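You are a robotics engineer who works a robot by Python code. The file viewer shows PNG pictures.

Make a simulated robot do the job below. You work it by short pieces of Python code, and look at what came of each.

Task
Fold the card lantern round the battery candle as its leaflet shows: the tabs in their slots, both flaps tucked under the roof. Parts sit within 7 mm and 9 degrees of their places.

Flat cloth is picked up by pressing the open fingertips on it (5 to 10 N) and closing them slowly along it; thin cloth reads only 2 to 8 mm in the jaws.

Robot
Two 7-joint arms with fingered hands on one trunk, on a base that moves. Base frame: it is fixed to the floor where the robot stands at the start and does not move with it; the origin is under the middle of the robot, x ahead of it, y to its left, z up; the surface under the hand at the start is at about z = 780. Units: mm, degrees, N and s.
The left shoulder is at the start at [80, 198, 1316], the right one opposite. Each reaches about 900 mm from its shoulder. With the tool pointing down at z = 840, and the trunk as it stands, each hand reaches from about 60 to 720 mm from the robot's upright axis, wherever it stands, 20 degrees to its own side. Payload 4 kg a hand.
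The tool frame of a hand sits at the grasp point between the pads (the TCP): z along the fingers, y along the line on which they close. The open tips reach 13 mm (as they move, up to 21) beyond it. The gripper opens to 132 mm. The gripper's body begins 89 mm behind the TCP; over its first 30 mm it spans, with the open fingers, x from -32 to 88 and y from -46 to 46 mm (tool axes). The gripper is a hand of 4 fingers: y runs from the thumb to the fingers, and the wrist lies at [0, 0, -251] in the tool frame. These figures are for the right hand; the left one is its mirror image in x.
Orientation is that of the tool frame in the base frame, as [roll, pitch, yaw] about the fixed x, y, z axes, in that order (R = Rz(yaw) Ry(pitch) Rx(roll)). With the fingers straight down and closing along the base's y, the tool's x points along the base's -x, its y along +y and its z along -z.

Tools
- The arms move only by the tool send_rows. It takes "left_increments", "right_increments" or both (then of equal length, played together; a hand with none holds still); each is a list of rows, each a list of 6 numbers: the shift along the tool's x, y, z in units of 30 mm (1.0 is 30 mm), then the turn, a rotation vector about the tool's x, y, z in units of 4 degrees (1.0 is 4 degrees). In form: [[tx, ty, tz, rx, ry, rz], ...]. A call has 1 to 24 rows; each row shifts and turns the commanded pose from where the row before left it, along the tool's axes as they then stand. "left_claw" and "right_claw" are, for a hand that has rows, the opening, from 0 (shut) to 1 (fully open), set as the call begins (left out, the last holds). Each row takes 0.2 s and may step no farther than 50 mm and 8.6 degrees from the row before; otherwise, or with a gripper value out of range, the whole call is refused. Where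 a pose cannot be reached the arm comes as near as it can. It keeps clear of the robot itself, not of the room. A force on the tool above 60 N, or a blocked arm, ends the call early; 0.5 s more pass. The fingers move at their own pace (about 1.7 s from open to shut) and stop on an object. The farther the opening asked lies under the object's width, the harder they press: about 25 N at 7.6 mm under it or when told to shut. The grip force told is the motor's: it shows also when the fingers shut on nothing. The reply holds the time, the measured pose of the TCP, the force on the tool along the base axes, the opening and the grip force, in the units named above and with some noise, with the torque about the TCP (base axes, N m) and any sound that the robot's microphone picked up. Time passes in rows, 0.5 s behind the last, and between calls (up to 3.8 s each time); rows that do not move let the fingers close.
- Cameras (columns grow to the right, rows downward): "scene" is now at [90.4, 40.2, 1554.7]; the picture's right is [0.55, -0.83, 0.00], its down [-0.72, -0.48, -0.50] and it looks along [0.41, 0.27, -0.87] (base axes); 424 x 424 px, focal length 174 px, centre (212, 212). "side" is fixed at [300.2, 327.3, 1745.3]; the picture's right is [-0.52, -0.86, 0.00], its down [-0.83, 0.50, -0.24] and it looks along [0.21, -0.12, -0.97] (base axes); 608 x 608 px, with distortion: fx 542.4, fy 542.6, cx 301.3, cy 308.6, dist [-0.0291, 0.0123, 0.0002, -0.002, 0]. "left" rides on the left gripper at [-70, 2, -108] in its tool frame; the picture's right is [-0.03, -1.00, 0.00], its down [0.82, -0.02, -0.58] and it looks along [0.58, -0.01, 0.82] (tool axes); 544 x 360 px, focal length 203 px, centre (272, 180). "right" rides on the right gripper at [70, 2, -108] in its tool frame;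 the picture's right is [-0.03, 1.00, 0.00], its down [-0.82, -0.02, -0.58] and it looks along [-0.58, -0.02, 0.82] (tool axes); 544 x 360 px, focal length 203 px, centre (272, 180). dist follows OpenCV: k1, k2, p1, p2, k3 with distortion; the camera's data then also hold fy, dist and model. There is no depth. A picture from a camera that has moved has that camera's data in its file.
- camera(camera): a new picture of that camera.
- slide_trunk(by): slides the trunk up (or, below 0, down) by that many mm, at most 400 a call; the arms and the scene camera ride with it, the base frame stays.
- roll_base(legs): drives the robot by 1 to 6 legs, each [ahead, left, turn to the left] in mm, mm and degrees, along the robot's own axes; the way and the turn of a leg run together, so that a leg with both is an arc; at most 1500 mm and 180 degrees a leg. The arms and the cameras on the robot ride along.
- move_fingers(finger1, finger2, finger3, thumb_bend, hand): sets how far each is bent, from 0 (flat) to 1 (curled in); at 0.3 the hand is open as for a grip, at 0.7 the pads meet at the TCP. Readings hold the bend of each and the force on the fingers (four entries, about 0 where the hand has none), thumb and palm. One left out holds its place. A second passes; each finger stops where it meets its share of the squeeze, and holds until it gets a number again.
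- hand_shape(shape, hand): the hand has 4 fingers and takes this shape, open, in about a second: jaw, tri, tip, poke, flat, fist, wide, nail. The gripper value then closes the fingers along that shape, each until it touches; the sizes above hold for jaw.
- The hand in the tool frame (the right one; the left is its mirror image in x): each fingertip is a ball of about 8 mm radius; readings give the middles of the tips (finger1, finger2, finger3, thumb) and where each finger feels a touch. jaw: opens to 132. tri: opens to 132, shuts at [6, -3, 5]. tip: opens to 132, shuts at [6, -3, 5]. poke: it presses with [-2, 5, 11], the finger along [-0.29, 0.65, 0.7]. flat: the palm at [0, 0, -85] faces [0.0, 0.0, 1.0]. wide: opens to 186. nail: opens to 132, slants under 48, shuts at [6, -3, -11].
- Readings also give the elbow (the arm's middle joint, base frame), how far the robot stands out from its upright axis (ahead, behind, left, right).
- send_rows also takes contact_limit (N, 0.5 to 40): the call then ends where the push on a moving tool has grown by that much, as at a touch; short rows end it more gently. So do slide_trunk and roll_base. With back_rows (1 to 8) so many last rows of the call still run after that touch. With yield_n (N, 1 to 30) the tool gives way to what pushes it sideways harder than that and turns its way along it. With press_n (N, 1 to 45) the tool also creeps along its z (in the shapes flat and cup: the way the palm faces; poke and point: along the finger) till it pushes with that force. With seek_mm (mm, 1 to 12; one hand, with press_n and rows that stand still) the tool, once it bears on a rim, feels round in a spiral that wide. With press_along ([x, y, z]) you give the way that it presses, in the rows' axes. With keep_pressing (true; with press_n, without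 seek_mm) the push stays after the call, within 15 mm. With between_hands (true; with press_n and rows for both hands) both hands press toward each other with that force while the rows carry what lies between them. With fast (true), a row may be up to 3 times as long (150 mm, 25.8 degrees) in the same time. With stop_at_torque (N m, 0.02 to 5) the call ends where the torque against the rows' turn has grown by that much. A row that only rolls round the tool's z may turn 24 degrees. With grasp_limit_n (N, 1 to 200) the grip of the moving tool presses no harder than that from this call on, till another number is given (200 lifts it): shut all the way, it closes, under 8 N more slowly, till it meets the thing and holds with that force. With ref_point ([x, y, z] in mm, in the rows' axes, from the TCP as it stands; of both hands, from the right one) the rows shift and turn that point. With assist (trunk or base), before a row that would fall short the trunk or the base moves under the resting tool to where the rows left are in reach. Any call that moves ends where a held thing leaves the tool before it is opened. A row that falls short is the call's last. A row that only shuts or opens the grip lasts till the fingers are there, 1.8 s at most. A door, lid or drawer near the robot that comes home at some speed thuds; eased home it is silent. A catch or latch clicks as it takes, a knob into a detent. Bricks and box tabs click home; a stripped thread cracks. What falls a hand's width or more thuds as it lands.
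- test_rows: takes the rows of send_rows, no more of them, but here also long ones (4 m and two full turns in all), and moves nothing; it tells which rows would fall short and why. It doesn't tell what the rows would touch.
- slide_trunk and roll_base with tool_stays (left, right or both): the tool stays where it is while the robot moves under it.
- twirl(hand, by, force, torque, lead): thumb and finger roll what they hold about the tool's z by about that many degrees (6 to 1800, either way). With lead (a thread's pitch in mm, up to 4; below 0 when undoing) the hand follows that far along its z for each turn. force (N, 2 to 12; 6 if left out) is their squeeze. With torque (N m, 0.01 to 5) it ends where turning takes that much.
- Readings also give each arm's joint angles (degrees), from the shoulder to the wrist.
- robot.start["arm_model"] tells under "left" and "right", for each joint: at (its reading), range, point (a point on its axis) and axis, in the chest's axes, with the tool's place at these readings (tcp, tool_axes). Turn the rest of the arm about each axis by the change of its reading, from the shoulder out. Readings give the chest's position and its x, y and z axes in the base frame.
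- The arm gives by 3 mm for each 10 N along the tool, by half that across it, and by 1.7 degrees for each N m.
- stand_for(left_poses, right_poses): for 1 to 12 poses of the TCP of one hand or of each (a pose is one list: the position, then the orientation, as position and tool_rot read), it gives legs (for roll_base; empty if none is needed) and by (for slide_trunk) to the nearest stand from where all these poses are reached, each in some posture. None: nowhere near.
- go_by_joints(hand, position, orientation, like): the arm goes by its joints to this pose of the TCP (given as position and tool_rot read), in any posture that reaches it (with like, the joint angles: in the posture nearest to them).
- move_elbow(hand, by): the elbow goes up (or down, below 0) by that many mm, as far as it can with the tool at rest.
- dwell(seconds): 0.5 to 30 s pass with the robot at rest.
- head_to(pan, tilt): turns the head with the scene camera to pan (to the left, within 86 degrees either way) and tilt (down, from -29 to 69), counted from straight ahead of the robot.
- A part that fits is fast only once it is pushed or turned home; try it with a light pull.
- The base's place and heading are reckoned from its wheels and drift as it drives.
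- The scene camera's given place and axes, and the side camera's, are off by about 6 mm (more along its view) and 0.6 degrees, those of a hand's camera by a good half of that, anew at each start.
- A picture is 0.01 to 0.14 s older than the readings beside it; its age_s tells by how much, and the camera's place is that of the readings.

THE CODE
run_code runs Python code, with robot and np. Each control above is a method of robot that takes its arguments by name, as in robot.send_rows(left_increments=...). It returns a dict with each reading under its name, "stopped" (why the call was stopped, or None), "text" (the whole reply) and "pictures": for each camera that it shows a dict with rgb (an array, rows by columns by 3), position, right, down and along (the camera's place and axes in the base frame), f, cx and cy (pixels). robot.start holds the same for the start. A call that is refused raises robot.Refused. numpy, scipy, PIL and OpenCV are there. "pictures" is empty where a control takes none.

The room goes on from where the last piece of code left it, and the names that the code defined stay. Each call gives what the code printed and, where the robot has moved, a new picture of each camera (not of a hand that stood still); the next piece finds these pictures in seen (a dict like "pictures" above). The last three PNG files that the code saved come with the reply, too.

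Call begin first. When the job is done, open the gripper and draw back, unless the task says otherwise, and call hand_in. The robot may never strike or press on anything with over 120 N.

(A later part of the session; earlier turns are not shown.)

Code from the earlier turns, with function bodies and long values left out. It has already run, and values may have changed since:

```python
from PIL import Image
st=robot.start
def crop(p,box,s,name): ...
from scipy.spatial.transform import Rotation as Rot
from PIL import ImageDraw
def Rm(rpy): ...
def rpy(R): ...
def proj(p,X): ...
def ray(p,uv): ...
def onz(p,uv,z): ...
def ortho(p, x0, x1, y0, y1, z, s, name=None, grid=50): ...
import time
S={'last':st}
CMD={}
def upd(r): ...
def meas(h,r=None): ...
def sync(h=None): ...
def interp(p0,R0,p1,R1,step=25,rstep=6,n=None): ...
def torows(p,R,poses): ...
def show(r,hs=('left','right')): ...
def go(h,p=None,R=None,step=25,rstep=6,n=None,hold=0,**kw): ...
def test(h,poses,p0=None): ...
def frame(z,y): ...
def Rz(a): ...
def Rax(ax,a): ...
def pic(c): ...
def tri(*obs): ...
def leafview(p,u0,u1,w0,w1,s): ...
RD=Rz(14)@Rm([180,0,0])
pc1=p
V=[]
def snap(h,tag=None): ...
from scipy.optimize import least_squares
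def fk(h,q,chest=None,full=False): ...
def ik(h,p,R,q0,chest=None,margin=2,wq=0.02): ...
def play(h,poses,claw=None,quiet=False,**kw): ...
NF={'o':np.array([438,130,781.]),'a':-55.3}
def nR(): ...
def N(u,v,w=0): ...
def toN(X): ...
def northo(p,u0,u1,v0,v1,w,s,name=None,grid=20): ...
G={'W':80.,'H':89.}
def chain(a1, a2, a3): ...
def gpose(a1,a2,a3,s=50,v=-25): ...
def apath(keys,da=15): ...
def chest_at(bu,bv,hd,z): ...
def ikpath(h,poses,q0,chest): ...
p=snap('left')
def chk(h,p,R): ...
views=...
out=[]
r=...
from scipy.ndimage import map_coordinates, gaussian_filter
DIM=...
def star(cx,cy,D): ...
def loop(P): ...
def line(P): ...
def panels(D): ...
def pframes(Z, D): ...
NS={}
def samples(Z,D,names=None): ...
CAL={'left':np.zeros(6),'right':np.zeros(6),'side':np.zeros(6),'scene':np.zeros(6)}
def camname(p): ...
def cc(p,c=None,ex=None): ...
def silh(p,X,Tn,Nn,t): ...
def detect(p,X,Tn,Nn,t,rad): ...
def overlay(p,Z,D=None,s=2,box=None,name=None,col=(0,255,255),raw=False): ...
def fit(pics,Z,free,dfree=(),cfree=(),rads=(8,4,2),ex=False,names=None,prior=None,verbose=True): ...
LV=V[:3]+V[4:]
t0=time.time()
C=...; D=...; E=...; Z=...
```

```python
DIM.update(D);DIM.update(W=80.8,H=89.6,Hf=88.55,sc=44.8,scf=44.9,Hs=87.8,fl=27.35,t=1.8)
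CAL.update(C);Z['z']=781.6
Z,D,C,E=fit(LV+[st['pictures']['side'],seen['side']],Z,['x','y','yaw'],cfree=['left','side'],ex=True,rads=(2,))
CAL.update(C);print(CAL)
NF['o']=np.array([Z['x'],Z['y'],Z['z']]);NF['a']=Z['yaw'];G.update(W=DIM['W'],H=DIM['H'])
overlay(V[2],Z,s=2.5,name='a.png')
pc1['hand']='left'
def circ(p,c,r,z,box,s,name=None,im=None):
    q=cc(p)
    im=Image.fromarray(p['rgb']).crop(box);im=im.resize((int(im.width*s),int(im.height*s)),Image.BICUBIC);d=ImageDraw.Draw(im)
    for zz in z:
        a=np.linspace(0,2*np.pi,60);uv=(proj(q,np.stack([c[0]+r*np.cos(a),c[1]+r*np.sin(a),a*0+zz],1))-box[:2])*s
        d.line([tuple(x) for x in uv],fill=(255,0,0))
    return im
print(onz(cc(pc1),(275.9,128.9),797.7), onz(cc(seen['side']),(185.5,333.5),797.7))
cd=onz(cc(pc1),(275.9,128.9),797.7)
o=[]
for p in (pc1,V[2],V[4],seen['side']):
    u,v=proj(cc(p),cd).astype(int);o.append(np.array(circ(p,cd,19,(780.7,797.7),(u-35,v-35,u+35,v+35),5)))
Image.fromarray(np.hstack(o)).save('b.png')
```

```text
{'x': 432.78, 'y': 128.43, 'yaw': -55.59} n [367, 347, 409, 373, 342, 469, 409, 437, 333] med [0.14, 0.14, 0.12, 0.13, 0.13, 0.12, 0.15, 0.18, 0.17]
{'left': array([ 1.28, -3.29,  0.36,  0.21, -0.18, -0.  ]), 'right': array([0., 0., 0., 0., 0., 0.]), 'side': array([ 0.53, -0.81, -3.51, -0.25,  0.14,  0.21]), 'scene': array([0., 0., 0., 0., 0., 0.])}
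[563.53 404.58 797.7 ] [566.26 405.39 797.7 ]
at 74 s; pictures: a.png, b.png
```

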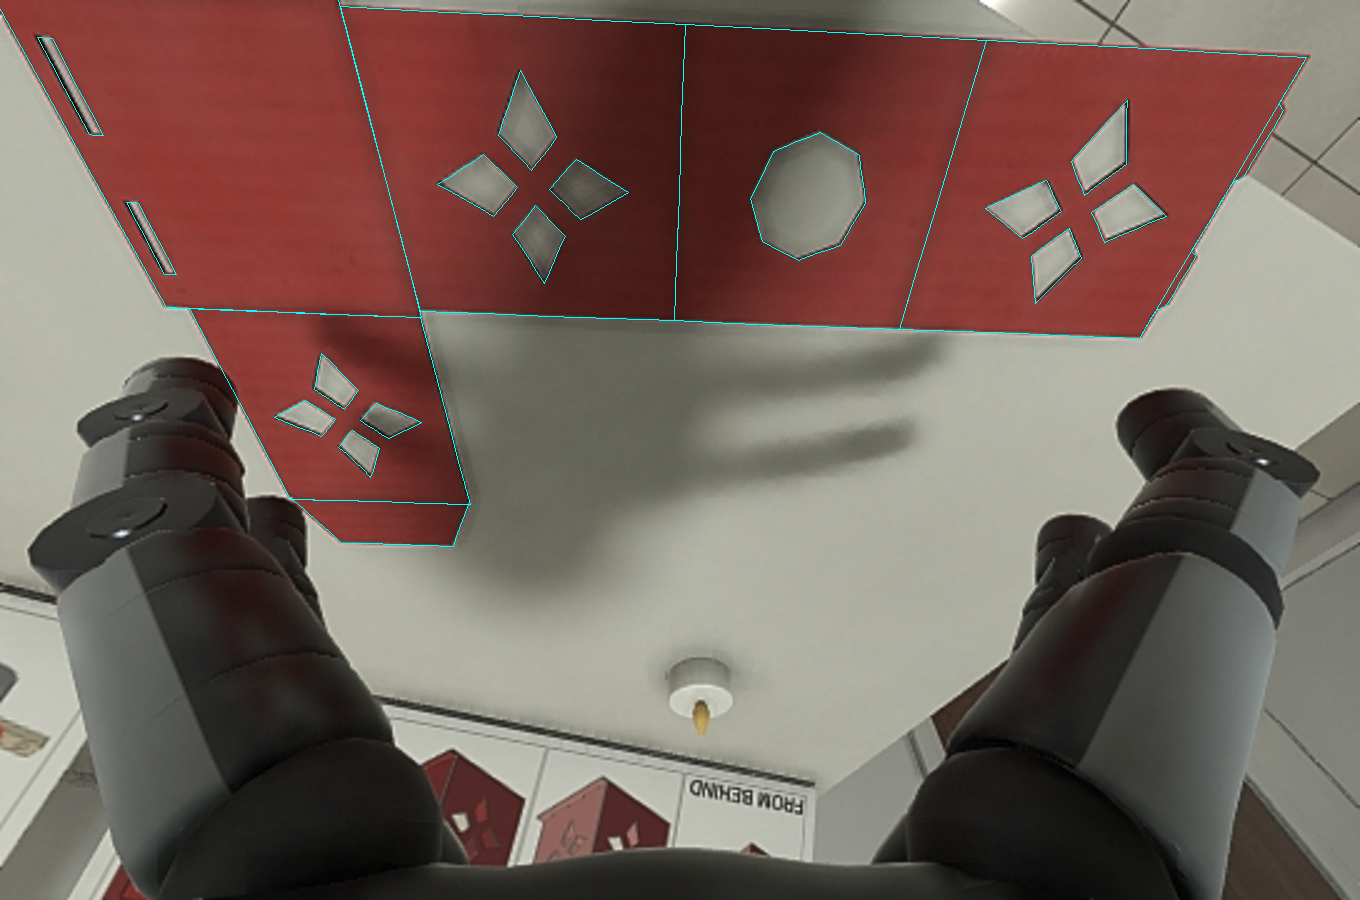

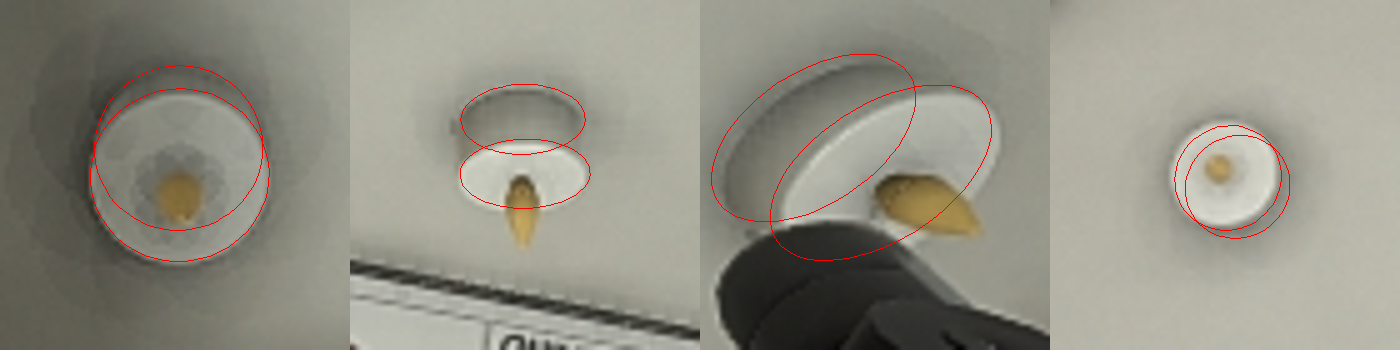

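```python
def avg(h,n=3):
    P=[];Rs=[]
    for i in range(n):
        r=upd(robot.dwell(seconds=0.5));p,R=meas(h,r);P.append(p);Rs.append(R)
    return np.mean(P,0),Rot.from_matrix(np.array(Rs)).mean().as_matrix()
def rs(h,n=3): CMD[h]=avg(h,n); return CMD[h]
rs('left')
go('left',[565,405,870],RD)
upd(robot.hand_shape(shape='jaw',hand='left'))
go('left',[565,405,835],RD,claw=0.5,hold=6)
print(rs('left'))
p=snap('left');cd=np.array([565,405.2,797.7])
u,v=proj(cc(p),cd).astype(int);circ(p,cd,19,(780.7,797.7),(u-100,v-80,u+100,v+80),5).save('a.png')
```

```text
t=78.6 stopped=None
 left p=[567.5, 403.1, 870.4] rot=[-179.8, 0.1, 14.0] F=[0.2, -0.3, -0.1] T=[0.02, 0.04, 0.0] w=185.1 gf=0.1 ff=[0.0, 0.0, 0.0, 0.1, 0.0, 0.1] q=[22.9, 18.0, 47.2, 36.5, 45.0, -127.1, -53.9]
t=81.4 stopped=None
 left p=[566.3, 401.9, 836.4] rot=[-179.8, 0.1, 14.0] F=[-0.3, 1.2, -0.3] T=[-0.01, 0.0, -0.01] w=65.9 gf=0.2 ff=[0.0, 0.0, 0.0, 0.1, 0.0, 0.0] q=[22.9, 18.3, 42.8, 35.8, 40.4, -119.4, -58.4]
(array([566.3, 401.9, 836.5]), array([[ 0.97,  0.24, -0.  ],
       [ 0.24, -0.97,  0.  ],
       [-0.  , -0.  , -1.  ]]))
at 83 s; pictures: scene, left, side, a.png
```

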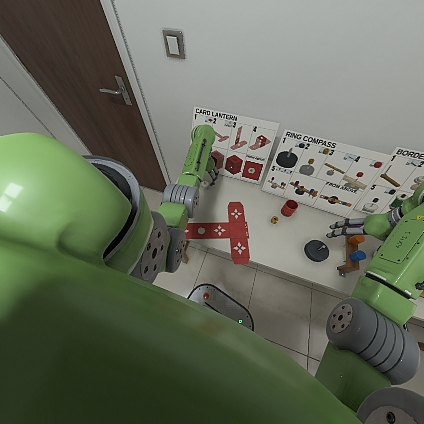

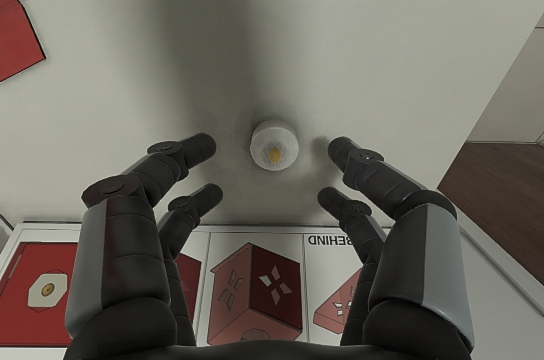

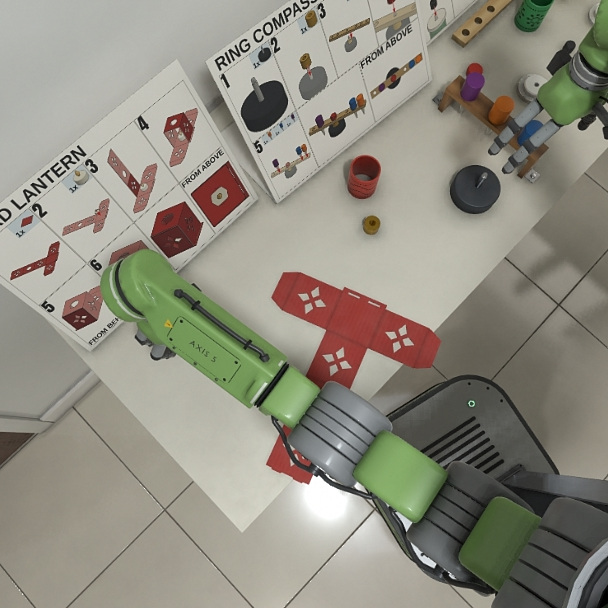

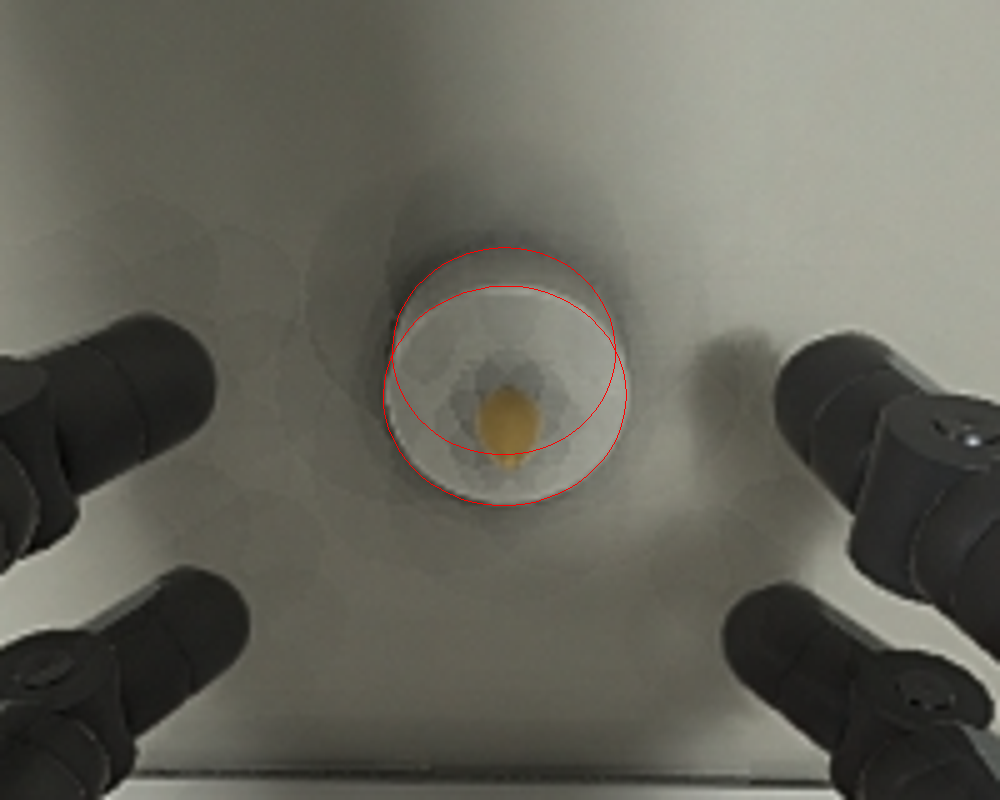

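```python
go('left',[565,405.5,808],RD,step=8,hold=2)
print(rs('left')[0])
r=go('left',[565,405.5,796],RD,step=3,contact_limit=3)
print(rs('left')[0])
r=go('left',claw=0.0,hold=10,grasp_limit_n=10)
print(r['text'])
p=snap('left');crop(p,(172,90,372,250),5,'a.png')
```

```text
t=84.7 stopped=None
 left p=[564.3, 407.1, 808.0] rot=[179.6, 0.1, 13.9] F=[1.5, -0.1, -0.6] T=[0.04, 0.0, -0.01] w=66.0 gf=0.1 ff=[0.0, 0.1, 0.0, 0.0, 0.1, 0.0] q=[23.6, 20.1, 38.3, 33.5, 37.0, -112.2, -63.1]
[564.3 406.9 808.2]
t=87.7 stopped=None
 left p=[566.7, 405.7, 794.9] rot=[179.9, -0.3, 13.9] F=[1.0, -0.2, 0.0] T=[0.0, -0.01, 0.01] w=66.0 gf=0.2 ff=[0.1, 0.1, 0.1, 0.0, 0.1, 0.0] q=[23.4, 20.8, 36.2, 33.3, 35.5, -109.4, -64.2]
[566.6 405.6 795.1]
t=93.0 stopped=None
 left p=[566.6, 405.6, 795.1] rot=[179.9, -0.3, 13.9] F=[0.2, 0.0, -0.1] T=[-0.01, -0.03, 0.0] w=16.1 gf=10.0 ff=[9.3, 8.1, 7.8, 0.1, 9.5, 0.1] q=[23.4, 20.7, 36.3, 33.4, 35.5, -109.4, -64.2]
clock: 93.0
left_position: [566.6, 405.6, 795.1]
left_tool_rot: [179.9, -0.3, 13.9]
left_force: [0.2, 0.0, -0.1]
left_mean force: [0.07, -0.08, 0.06]
left_torque: [-0.01, -0.03, 0.0]
left_gripper_width: 16.1
left_finger_force: 10.0
left_shape: jaw
left_bend: [0.65, 0.66, 0.67, 0.65]
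left_finger forces: [9.3, 8.1, 7.8, 0.1, 9.5, 0.1]
left_fingertips: [[-17.8, 16.9, 5.1], [17.7, 15.5, 5.1], [17.3, -12.5, 5.2], [-19.5, -15.0, 4.8]]
left_touch: [[-13.9, 14.9, 5.7], [13.8, 13.1, 5.0], [14.6, -9.1, 4.4], [-14.3, -10.9, 4.7]]
left_joint angles: [23.4, 20.7, 36.3, 33.4, 35.5, -109.4, -64.2]
left_elbow: [284.6, 286.2, 1081.9]
right_position: [500.6, -229.7, 999.6]
right_tool_rot: [179.8, 0.2, 180.0]
right_force: [-0.2, -0.1, 0.3]
right_mean force: [-0.03, 0.05, -0.08]
right_torque: [0.01, 0.06, 0.01]
right_gripper_width: 131.5
right_finger_force: 0.0
right_shape: jaw
right_bend: [0.3, 0.3, 0.3, 0.3]
right_finger forces: [0.0, 0.0, 0.0, 0.0, 0.1, 0.0]
right_fingertips: [[17.7, 73.9, 5.1], [-17.6, 74.2, 5.1], [-17.9, -74.0, 5.3], [17.9, -73.7, 4.7]]
right_joint angles: [4.6, -14.5, 95.0, 36.6, 110.8, 158.9, 15.9]
right_elbow: [207.7, -208.1, 1150.5]
left joints allow a turn about the tool's z of: [110.0, -240.0]
trunk travel left (down, up): [-711.0, 129.0]
robot x, y, heading: [-0.8, -0.6, -0.1]
stands out: [613.0, 275.0, 466.0, 313.0]
chest position: [3.7, 0.8, 1301.8]
chest axes: [[1.0, 0.0, -0.0026], [0.0, 1.0, -0.0006], [0.0026, 0.0006, 1.0]]
head pan, tilt: [33.5, 60.1]
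stops so far: 1
at 94 s; pictures: scene, left, side, a.png
```

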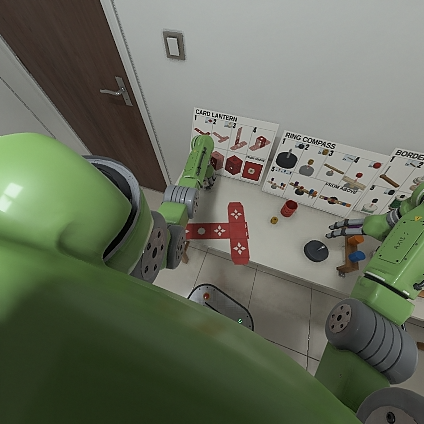

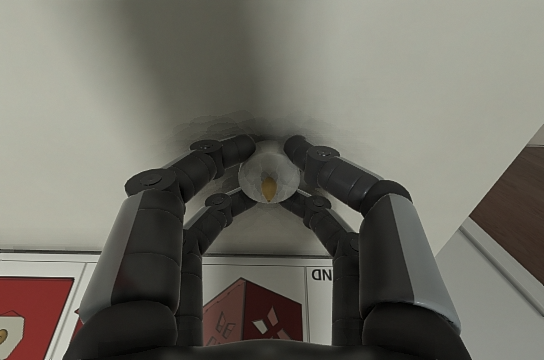

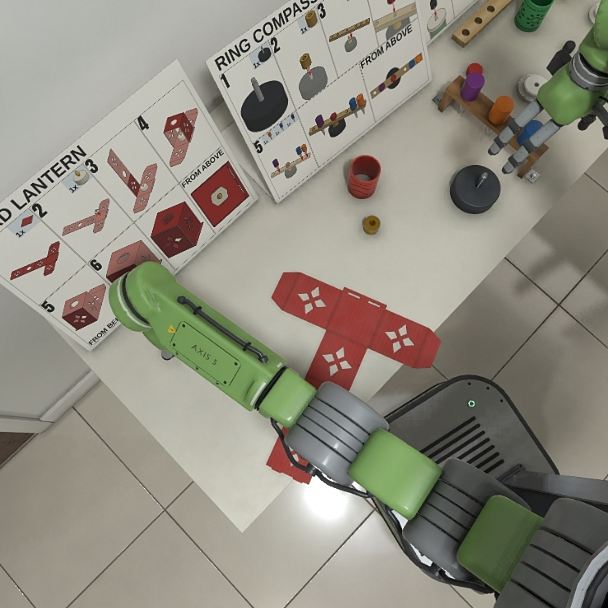

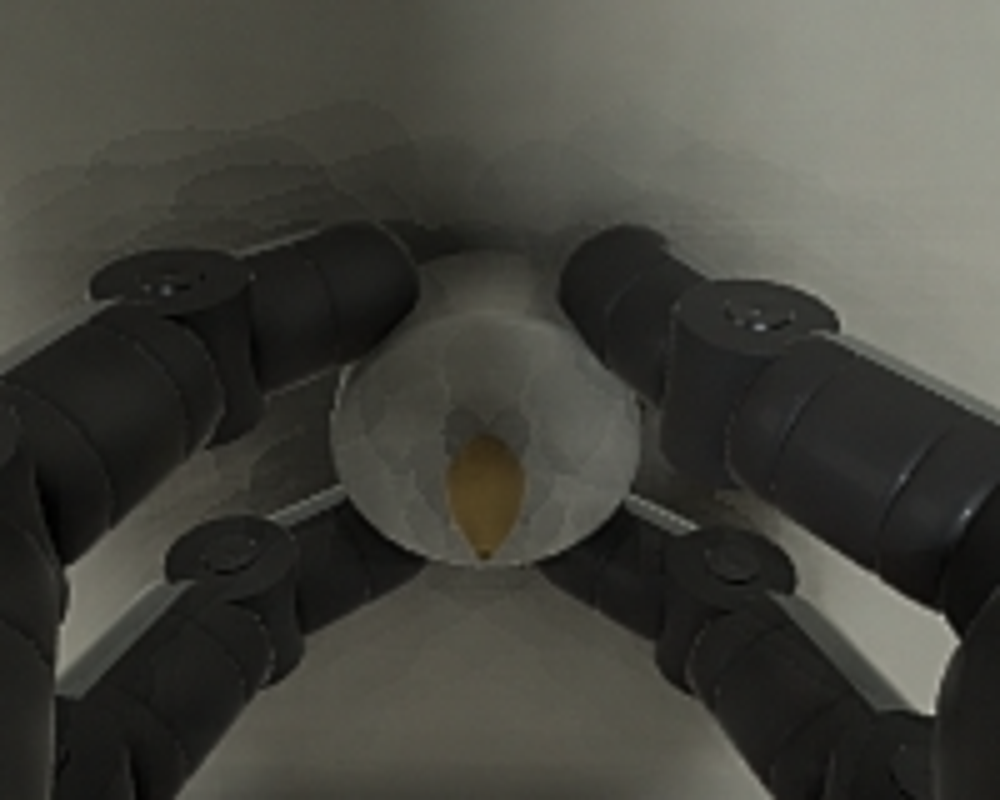

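```python
go('left',[566,405,840],RD,step=8)
go('left',[520,200,840],RD,step=20)
tgt=N(0,0,0)-RD@np.array([-0.7,1.5,0]);tgt[2]=815
go('left',tgt,RD,step=12)
print(rs('left')[0],tgt)
p=snap('left')
Z1,_,_,_=fit([p],Z,['x','y','yaw'])
overlay(p,Z1,s=2.5,name='a.png')
print(S['last']['left_fingertips'],S['last'].get('left_touch'))
```

```text
t=95.2 stopped=None
 left p=[566.3, 406.5, 840.7] rot=[-179.9, 0.4, 14.2] F=[0.1, 0.2, 0.2] T=[-0.02, -0.01, 0.0] w=14.9 gf=9.7 ff=[11.2, 10.4, 10.0, 0.0, 9.8, 0.0] q=[23.2, 18.9, 44.2, 31.8, 39.0, -116.8, -59.8]
t=98.5 stopped=None
 left p=[519.2, 200.2, 839.6] rot=[-179.8, 0.4, 14.3] F=[-0.1, 0.3, -0.1] T=[0.0, 0.0, -0.02] w=14.5 gf=10.3 ff=[11.7, 10.4, 10.8, 0.0, 10.1, 0.0] q=[0.3, -9.8, 66.5, 41.6, 42.1, -122.2, -33.8]
t=101.0 stopped=None
 left p=[433.3, 130.1, 815.2] rot=[-179.8, 0.3, 14.4] F=[0.7, 0.3, -0.1] T=[-0.02, -0.01, 0.0] w=15.4 gf=10.0 ff=[12.1, 10.9, 13.1, 0.0, 12.9, 0.0] q=[-10.9, -31.5, 73.9, 53.9, 40.3, -119.1, -24.3]
[433.13 130.3  815.03] [433.1  130.05 815.  ]
{'x': 431.28, 'y': 128.19, 'yaw': -55.57} n [252] med [0.24]
[[-18.2, 16.1, 4.4], [18.1, 14.2, 3.7], [18.2, -12.1, 4.1], [-18.7, -13.1, 5.1]] [[-14.6, 12.8, 6.9], [13.6, 11.5, 5.9], [14.0, -10.3, 7.7], [-15.4, -11.2, 6.1]]
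at 103 s; pictures: scene, left, side, a.png
```

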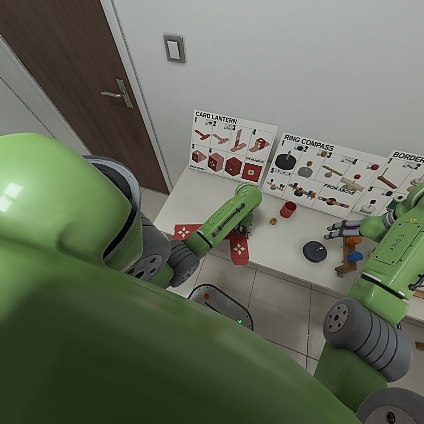

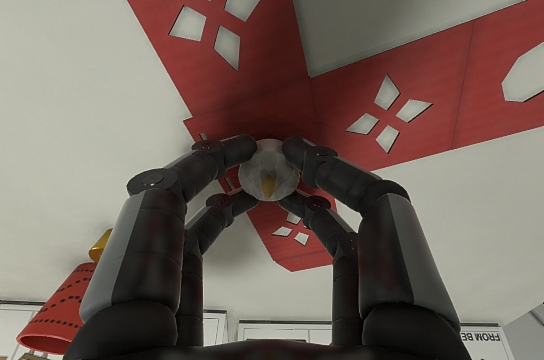

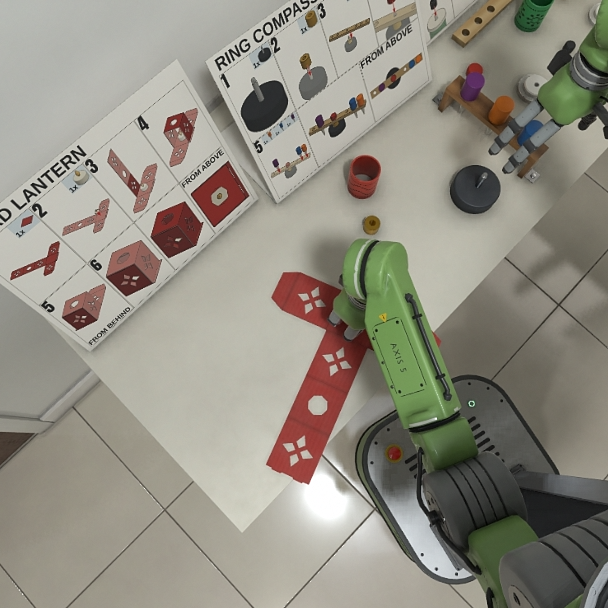

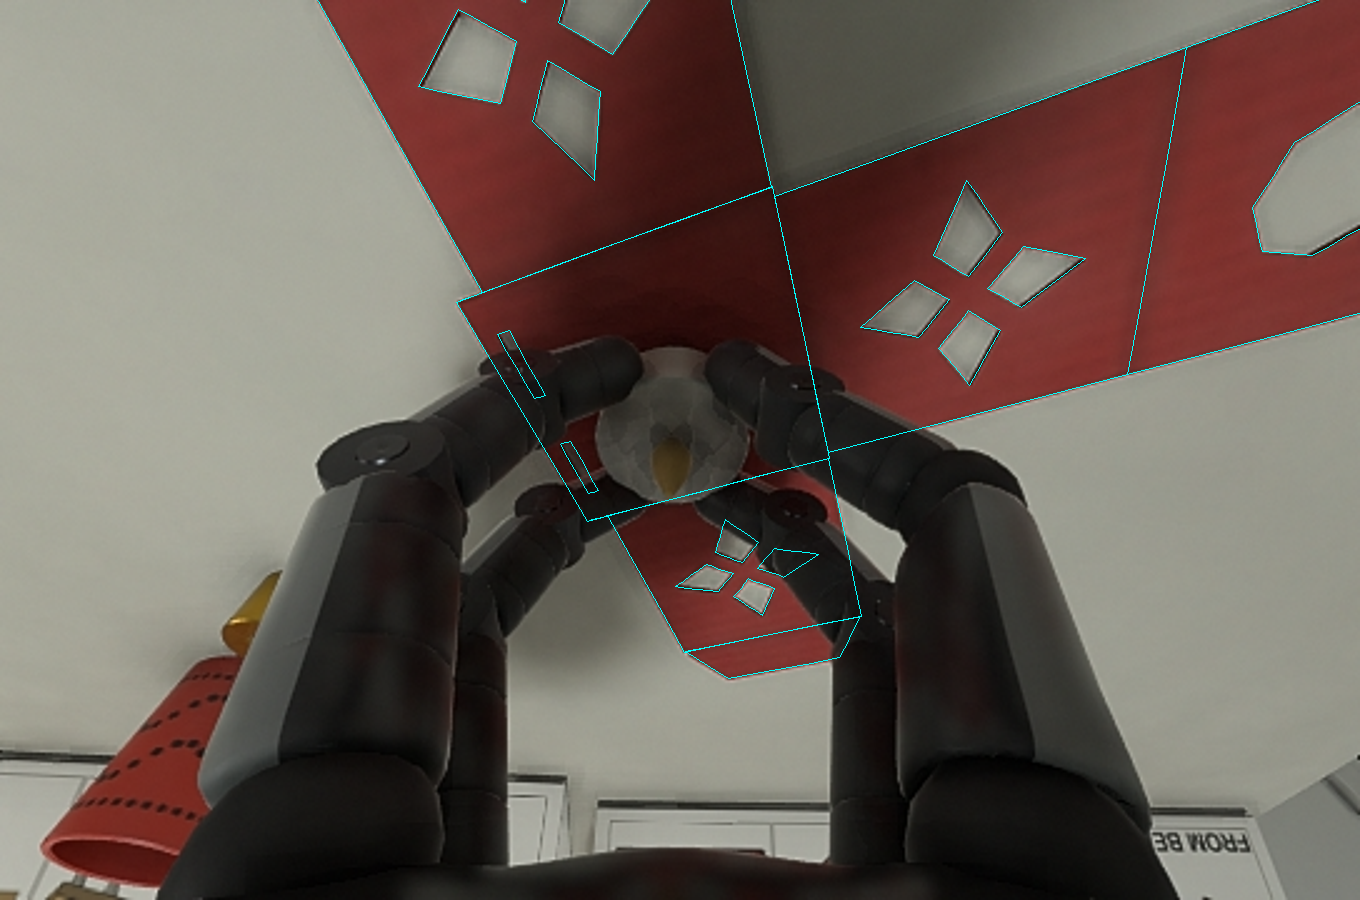

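```python
tgt=np.array([432.3,129.5,801]);go('left',tgt,RD,step=4)
print(rs('left')[0])
tgt[2]=794.5
r=go('left',tgt,RD,step=1,contact_limit=2)
print(rs('left')[0],S['last']['left_mean force'])
go('left',claw=0.35,hold=6)
go('left',CMD['left'][0]+[0,0,55],RD,step=8)
go('left',claw=1.0,hold=6,grasp_limit_n=200)
p=snap('left')
Z1,_,_,_=fit([p],Z,['x','y','yaw'])
c=np.array([Z1['x'],Z1['y'],799.5]);u,v=proj(cc(p),c).astype(int);circ(p,c,19,(782.5,799.5),(u-100,v-80,u+100,v+80),5).save('a.png')
```

```text
t=104.3 stopped=None
 left p=[433.2, 128.8, 801.6] rot=[179.9, -0.2, 14.0] F=[0.1, 0.1, 0.0] T=[-0.01, 0.01, -0.02] w=15.4 gf=10.1 ff=[12.6, 11.1, 13.2, 0.0, 12.8, 0.1] q=[-11.0, -31.1, 71.5, 54.3, 38.6, -115.9, -26.5]
[433.2 128.9 801.6]
t=107.3 stopped=stopped in row 4 (left hand): the force on the tool changed by as much as was asked; the commanded pose now lies on the row's line, as far along as the tool got
 left p=[431.9, 130.0, 799.8] rot=[179.9, -0.2, 14.0] F=[0.3, 1.2, 0.0] T=[0.02, -0.01, 0.02] w=15.4 gf=9.7 ff=[12.9, 11.4, 13.3, 0.1, 12.7, 0.0] q=[-11.0, -31.3, 71.4, 54.4, 38.5, -115.6, -26.7]
[431.83 130.03 799.97] [-0.11, 0.28, -0.42]
t=111.3 stopped=None
 left p=[431.9, 130.0, 800.0] rot=[179.9, -0.2, 14.0] F=[-0.5, -0.2, 0.3] T=[0.04, 0.03, 0.02] w=46.7 gf=0.1 ff=[0.0, 0.1, 0.0, 0.1, 0.0, 0.1] q=[-11.0, -31.3, 71.4, 54.4, 38.5, -115.6, -26.7]
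t=113.1 stopped=None
 left p=[431.1, 126.8, 854.1] rot=[179.9, -0.2, 14.0] F=[-0.7, 0.1, 0.4] T=[0.04, 0.0, -0.02] w=46.7 gf=0.1 ff=[0.0, 0.1, 0.1, 0.0, 0.0, 0.0] q=[-11.2, -34.8, 80.9, 54.9, 44.1, -125.4, -20.8]
t=115.7 stopped=None
 left p=[433.3, 128.3, 856.3] rot=[179.9, -0.2, 14.0] F=[-0.2, -0.9, 0.8] T=[-0.03, -0.01, -0.03] w=131.6 gf=0.2 ff=[0.0, 0.0, 0.0, 0.1, 0.0, 0.0] q=[-11.1, -34.7, 80.9, 54.8, 44.2, -125.6, -20.8]
{'x': 433.13, 'y': 128.56, 'yaw': -55.66} n [358] med [0.18]
at 116 s; pictures: scene, left, side, a.png
```

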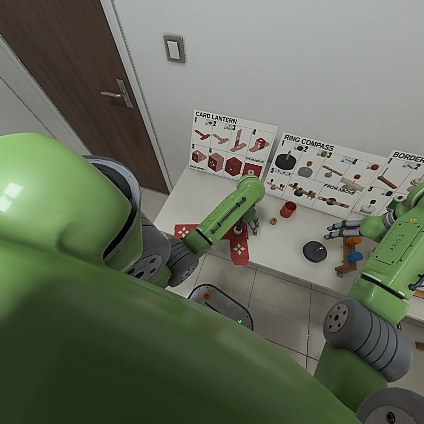

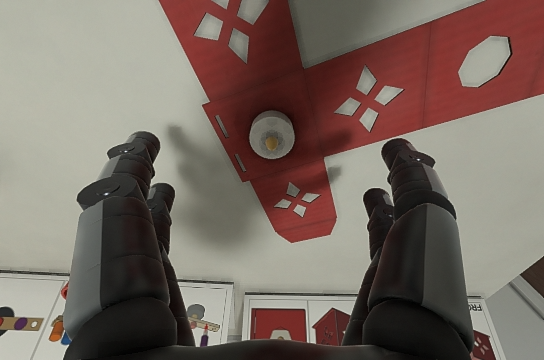

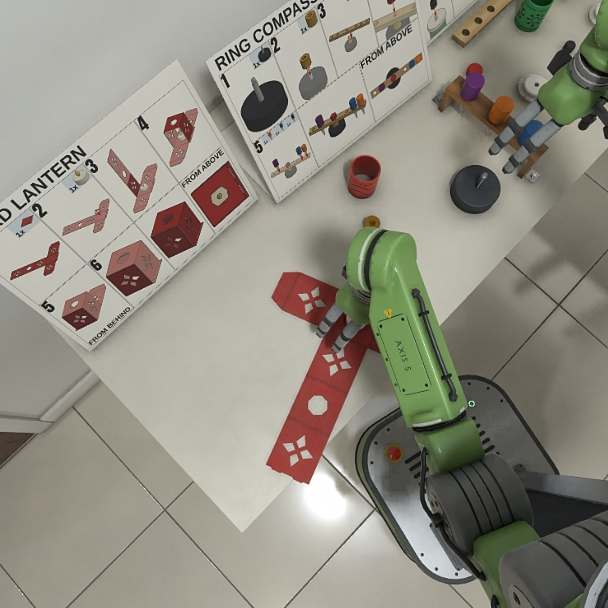

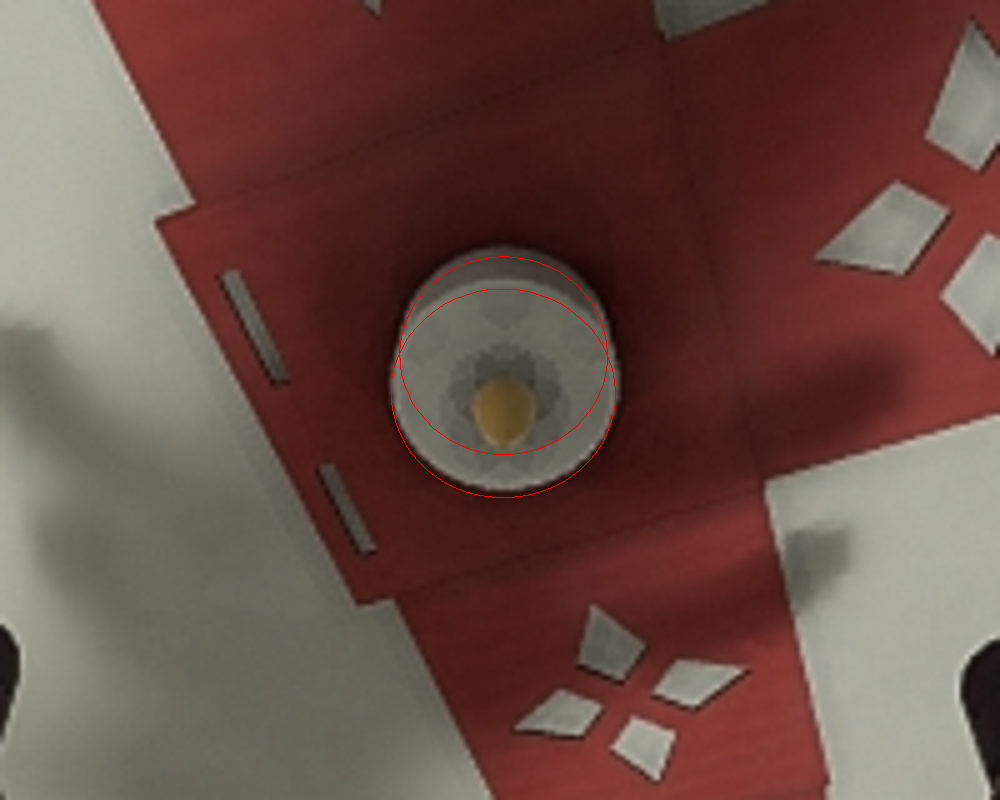

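```python
go('left',[480,200,950],RD)
r=upd(robot.head_to(pan=-86,tilt=60))
p=pic('scene');crop(p,(0,0,424,424),2,'a.png')
ortho(st['pictures']['left'],-1500,500,-1200,800,0,0.45,'b.png',grid=250)
ortho(p,-1500,500,-1200,800,0,0.45,'c.png',grid=250)
```

```text
t=118.0 stopped=None
 left p=[481.7, 199.7, 950.6] rot=[-179.9, 0.0, 13.9] F=[0.6, 1.0, -0.7] T=[0.02, 0.0, -0.01] w=131.6 gf=0.1 ff=[0.0, 0.0, 0.0, 0.1, 0.0, 0.0] q=[0.3, -22.9, 89.6, 45.9, 59.8, -147.7, -16.6]
at 120 s; pictures: scene, left, side, a.png, b.png, c.png
```

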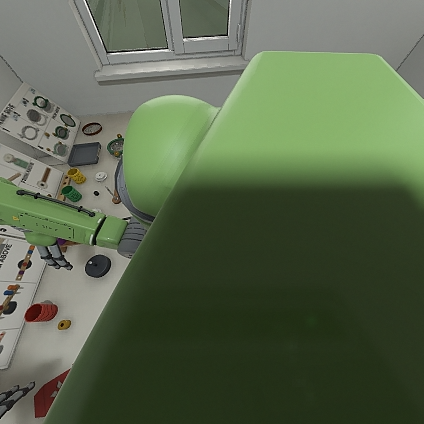

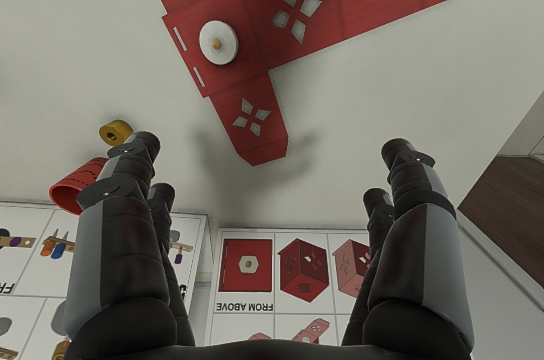

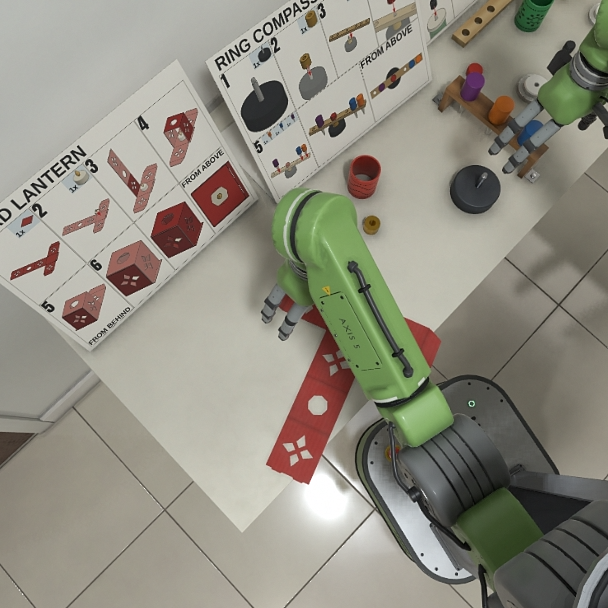

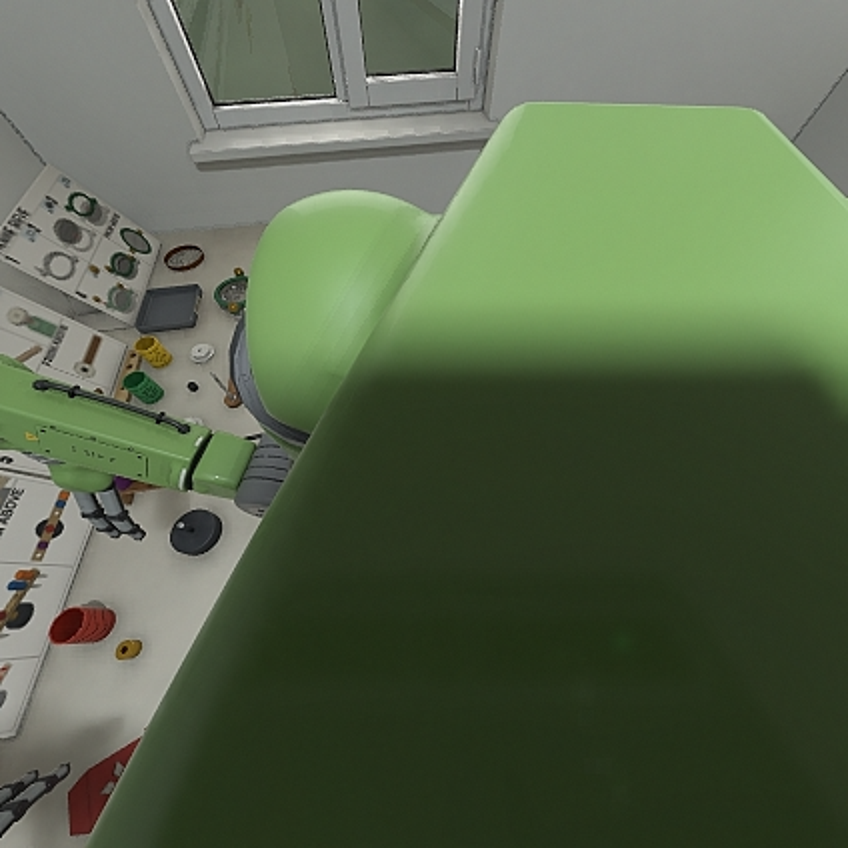

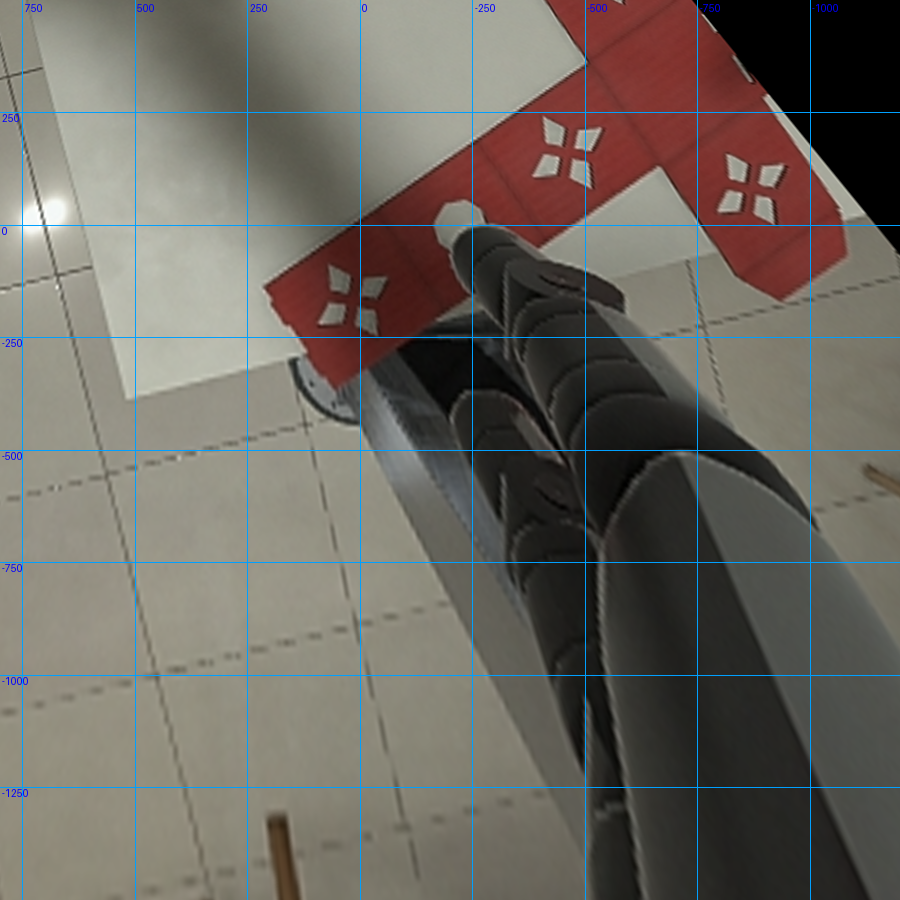

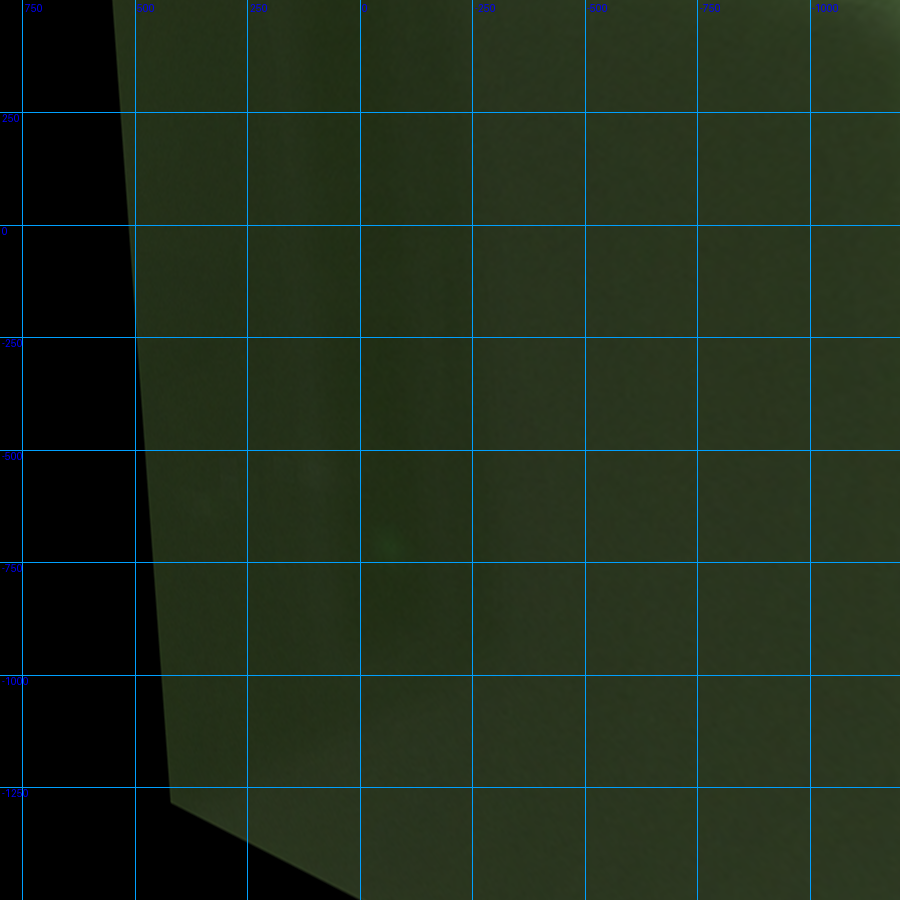

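```python
upd(robot.head_to(pan=-15,tilt=55))
r=upd(robot.roll_base(legs=[[-31,-272,0],[0,0,53.6]]))
upd(robot.dwell(seconds=1));sync()
print(S['last']['text'])
```

```text
clock: 127.8
left_position: [78.8, 238.9, 948.7]
left_tool_rot: [-179.9, -0.1, 69.3]
left_force: [-0.1, 0.0, -0.1]
left_mean force: [0.1, 0.02, -0.29]
left_torque: [-0.02, 0.01, 0.01]
left_gripper_width: 131.6
left_finger_force: 0.1
left_shape: jaw
left_bend: [0.29, 0.29, 0.3, 0.3]
left_finger forces: [0.1, 0.0, 0.0, 0.0, 0.0, 0.0]
left_fingertips: [[-18.8, 73.9, 6.3], [18.1, 74.0, 5.1], [17.9, -73.9, 5.4], [-18.1, -74.4, 6.0]]
left_joint angles: [0.3, -22.9, 89.6, 46.0, 59.7, -147.6, -16.6]
left_elbow: [-89.0, -7.0, 1119.0]
right_position: [444.0, 11.5, 1000.2]
right_tool_rot: [179.9, 0.2, -124.6]
right_force: [1.3, 0.1, -0.2]
right_mean force: [0.05, 0.01, 0.05]
right_torque: [0.01, 0.02, -0.01]
right_gripper_width: 131.5
right_finger_force: 0.0
right_shape: jaw
right_bend: [0.3, 0.3, 0.3, 0.3]
right_finger forces: [0.1, 0.0, 0.0, 0.0, 0.0, 0.1]
right_fingertips: [[17.7, 73.9, 5.1], [-17.6, 74.2, 5.1], [-17.9, -74.0, 5.3], [17.9, -73.7, 4.7]]
right_joint angles: [4.6, -14.5, 93.8, 37.6, 111.3, 158.3, 16.5]
right_elbow: [259.8, -215.8, 1146.9]
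trunk travel left (down, up): [-715.0, 125.0]
robot x, y, heading: [-23.9, -271.5, 55.7]
stands out: [555.0, 275.0, 286.0, 313.0]
chest position: [-27.0, -267.9, 1305.0]
chest axes: [[0.5671, 0.8236, -0.002], [-0.8236, 0.5671, 0.0001], [0.0012, 0.0016, 1.0]]
head pan, tilt: [-15.1, 55.1]
stops so far: 1
at 128 s; pictures: scene, right, left, side
```

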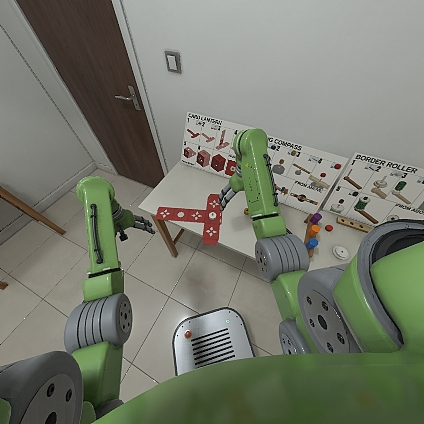

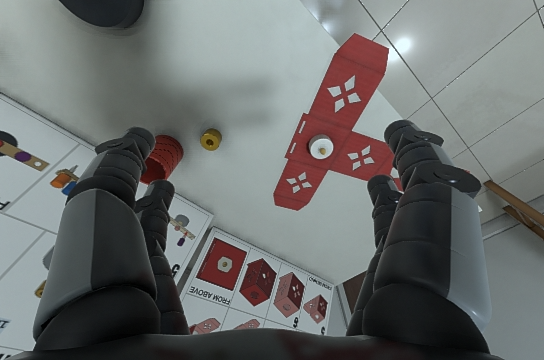

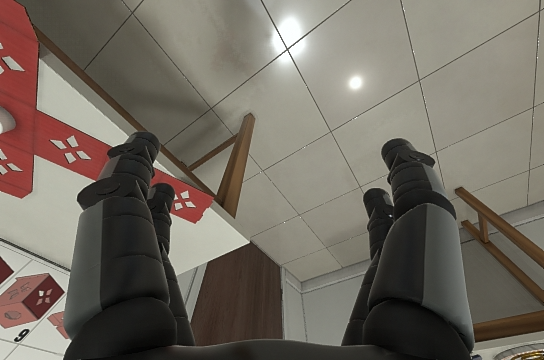

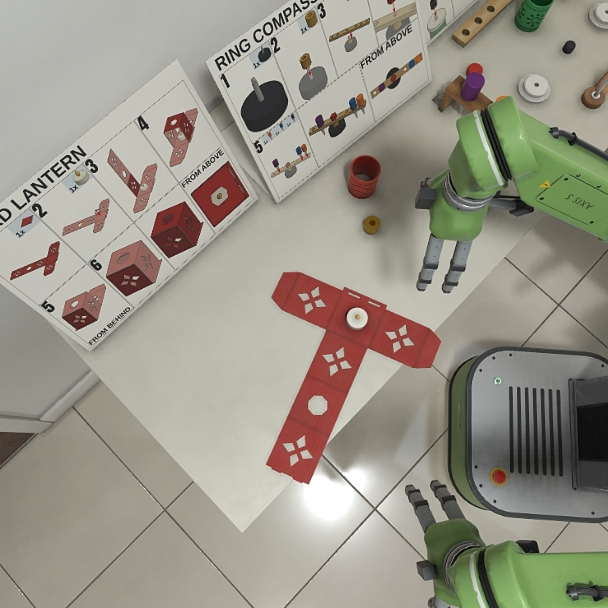

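```python
def RR(yaw,pitch=0): return Rz(yaw)@Rax([0,1,0],pitch)@Rm([180,0,0])
pl=snap('left')
RV=[snap('right')]
views=[(N(10,10,110),RR(-130)),(N(-20,10,95),RR(-190)),(N(-10,20,90),RR(-100,-12)),(N(-20,30,90),RR(-55))]
out=[]
for p_,R_ in views:
    if chk('right',p_,R_):
        r=go('right',p_,R_)
        if r['stopped'] or r.get('short'): break
        RV.append(snap('right'));out.append(RV[-1]['rgb'])
while len(out)<4: out.append(np.zeros((360,544,3),np.uint8))
Image.fromarray(np.vstack([np.hstack(out[:2]),np.hstack(out[2:])])).save('a.png')
Z1,D,C,E=fit(RV+[pl],Z,['x','y','yaw'],cfree=['right'],ex=True,rads=(12,6,3,2))
print(C['right'],E)
```

```text
ik [ -4.  14.  53.  36. 134. 129.  53.] 0.0 0.0
t=130.7 stopped=None
 right p=[446.4, 126.2, 892.0] rot=[-179.9, -0.3, -129.7] F=[0.1, -0.8, -0.5] T=[-0.02, 0.01, -0.01] w=131.5 gf=0.0 ff=[0.1, 0.0, 0.1, 0.1, 0.0, 0.1] q=[-3.4, 14.5, 51.0, 38.6, 132.0, 131.3, 50.7]
ik [ -7.  22.  37.  45. 133. 130. 115.] 0.0 0.0
t=133.7 stopped=None
 right p=[431.1, 150.4, 876.5] rot=[179.9, -0.3, 169.9] F=[0.6, -0.5, 0.3] T=[-0.06, 0.0, 0.01] w=131.5 gf=0.0 ff=[0.1, 0.2, 0.1, 0.0, 0.1, 0.0] q=[-6.2, 21.8, 35.4, 47.3, 132.3, 131.5, 113.7]
ik [ -7.  40.  32.  17. 132. 125.  28.] 0.0 0.0
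t=137.9 stopped=None
 right p=[444.1, 148.4, 870.7] rot=[179.9, -12.0, -99.8] F=[0.2, 0.7, -0.7] T=[0.02, 0.01, -0.02] w=131.5 gf=0.0 ff=[0.1, 0.1, 0.0, 0.0, 0.0, 0.0] q=[-6.6, 39.1, 32.4, 17.6, 132.4, 125.1, 27.6]
ik [ -5.  24.  46.  24. 141. 116. -13.] 0.0 0.0
t=140.3 stopped=None
 right p=[446.2, 161.6, 872.3] rot=[-179.9, 0.1, -54.6] F=[0.2, 0.8, -0.5] T=[-0.02, 0.0, -0.03] w=131.5 gf=0.1 ff=[0.0, 0.0, 0.1, 0.0, 0.0, 0.1] q=[-5.4, 23.7, 47.2, 24.0, 141.3, 116.2, -13.3]
{'x': 430.23, 'y': 133.33, 'yaw': -54.79} n [352, 414, 343, 364, 516, 261] med [0.18, 0.17, 0.07, 0.05, 0.18, 0.18]
[ 1.85  2.37  4.4  -0.09 -0.23  0.22] [[ 0.13 -0.3   0.18 -0.03 -0.03 -0.05]
 [ 0.14 -0.06  0.14  0.01 -0.    0.01]
 [ 0.45  0.12 -0.72  0.02 -0.01  0.01]
 [-0.38 -0.43 -0.46 -0.05  0.04  0.01]
 [-0.07  0.14  0.94  0.06  0.02 -0.01]
 [-0.27  0.52  0.11  0.09  0.07  0.15]]
at 141 s; pictures: scene, right, side, a.png
```

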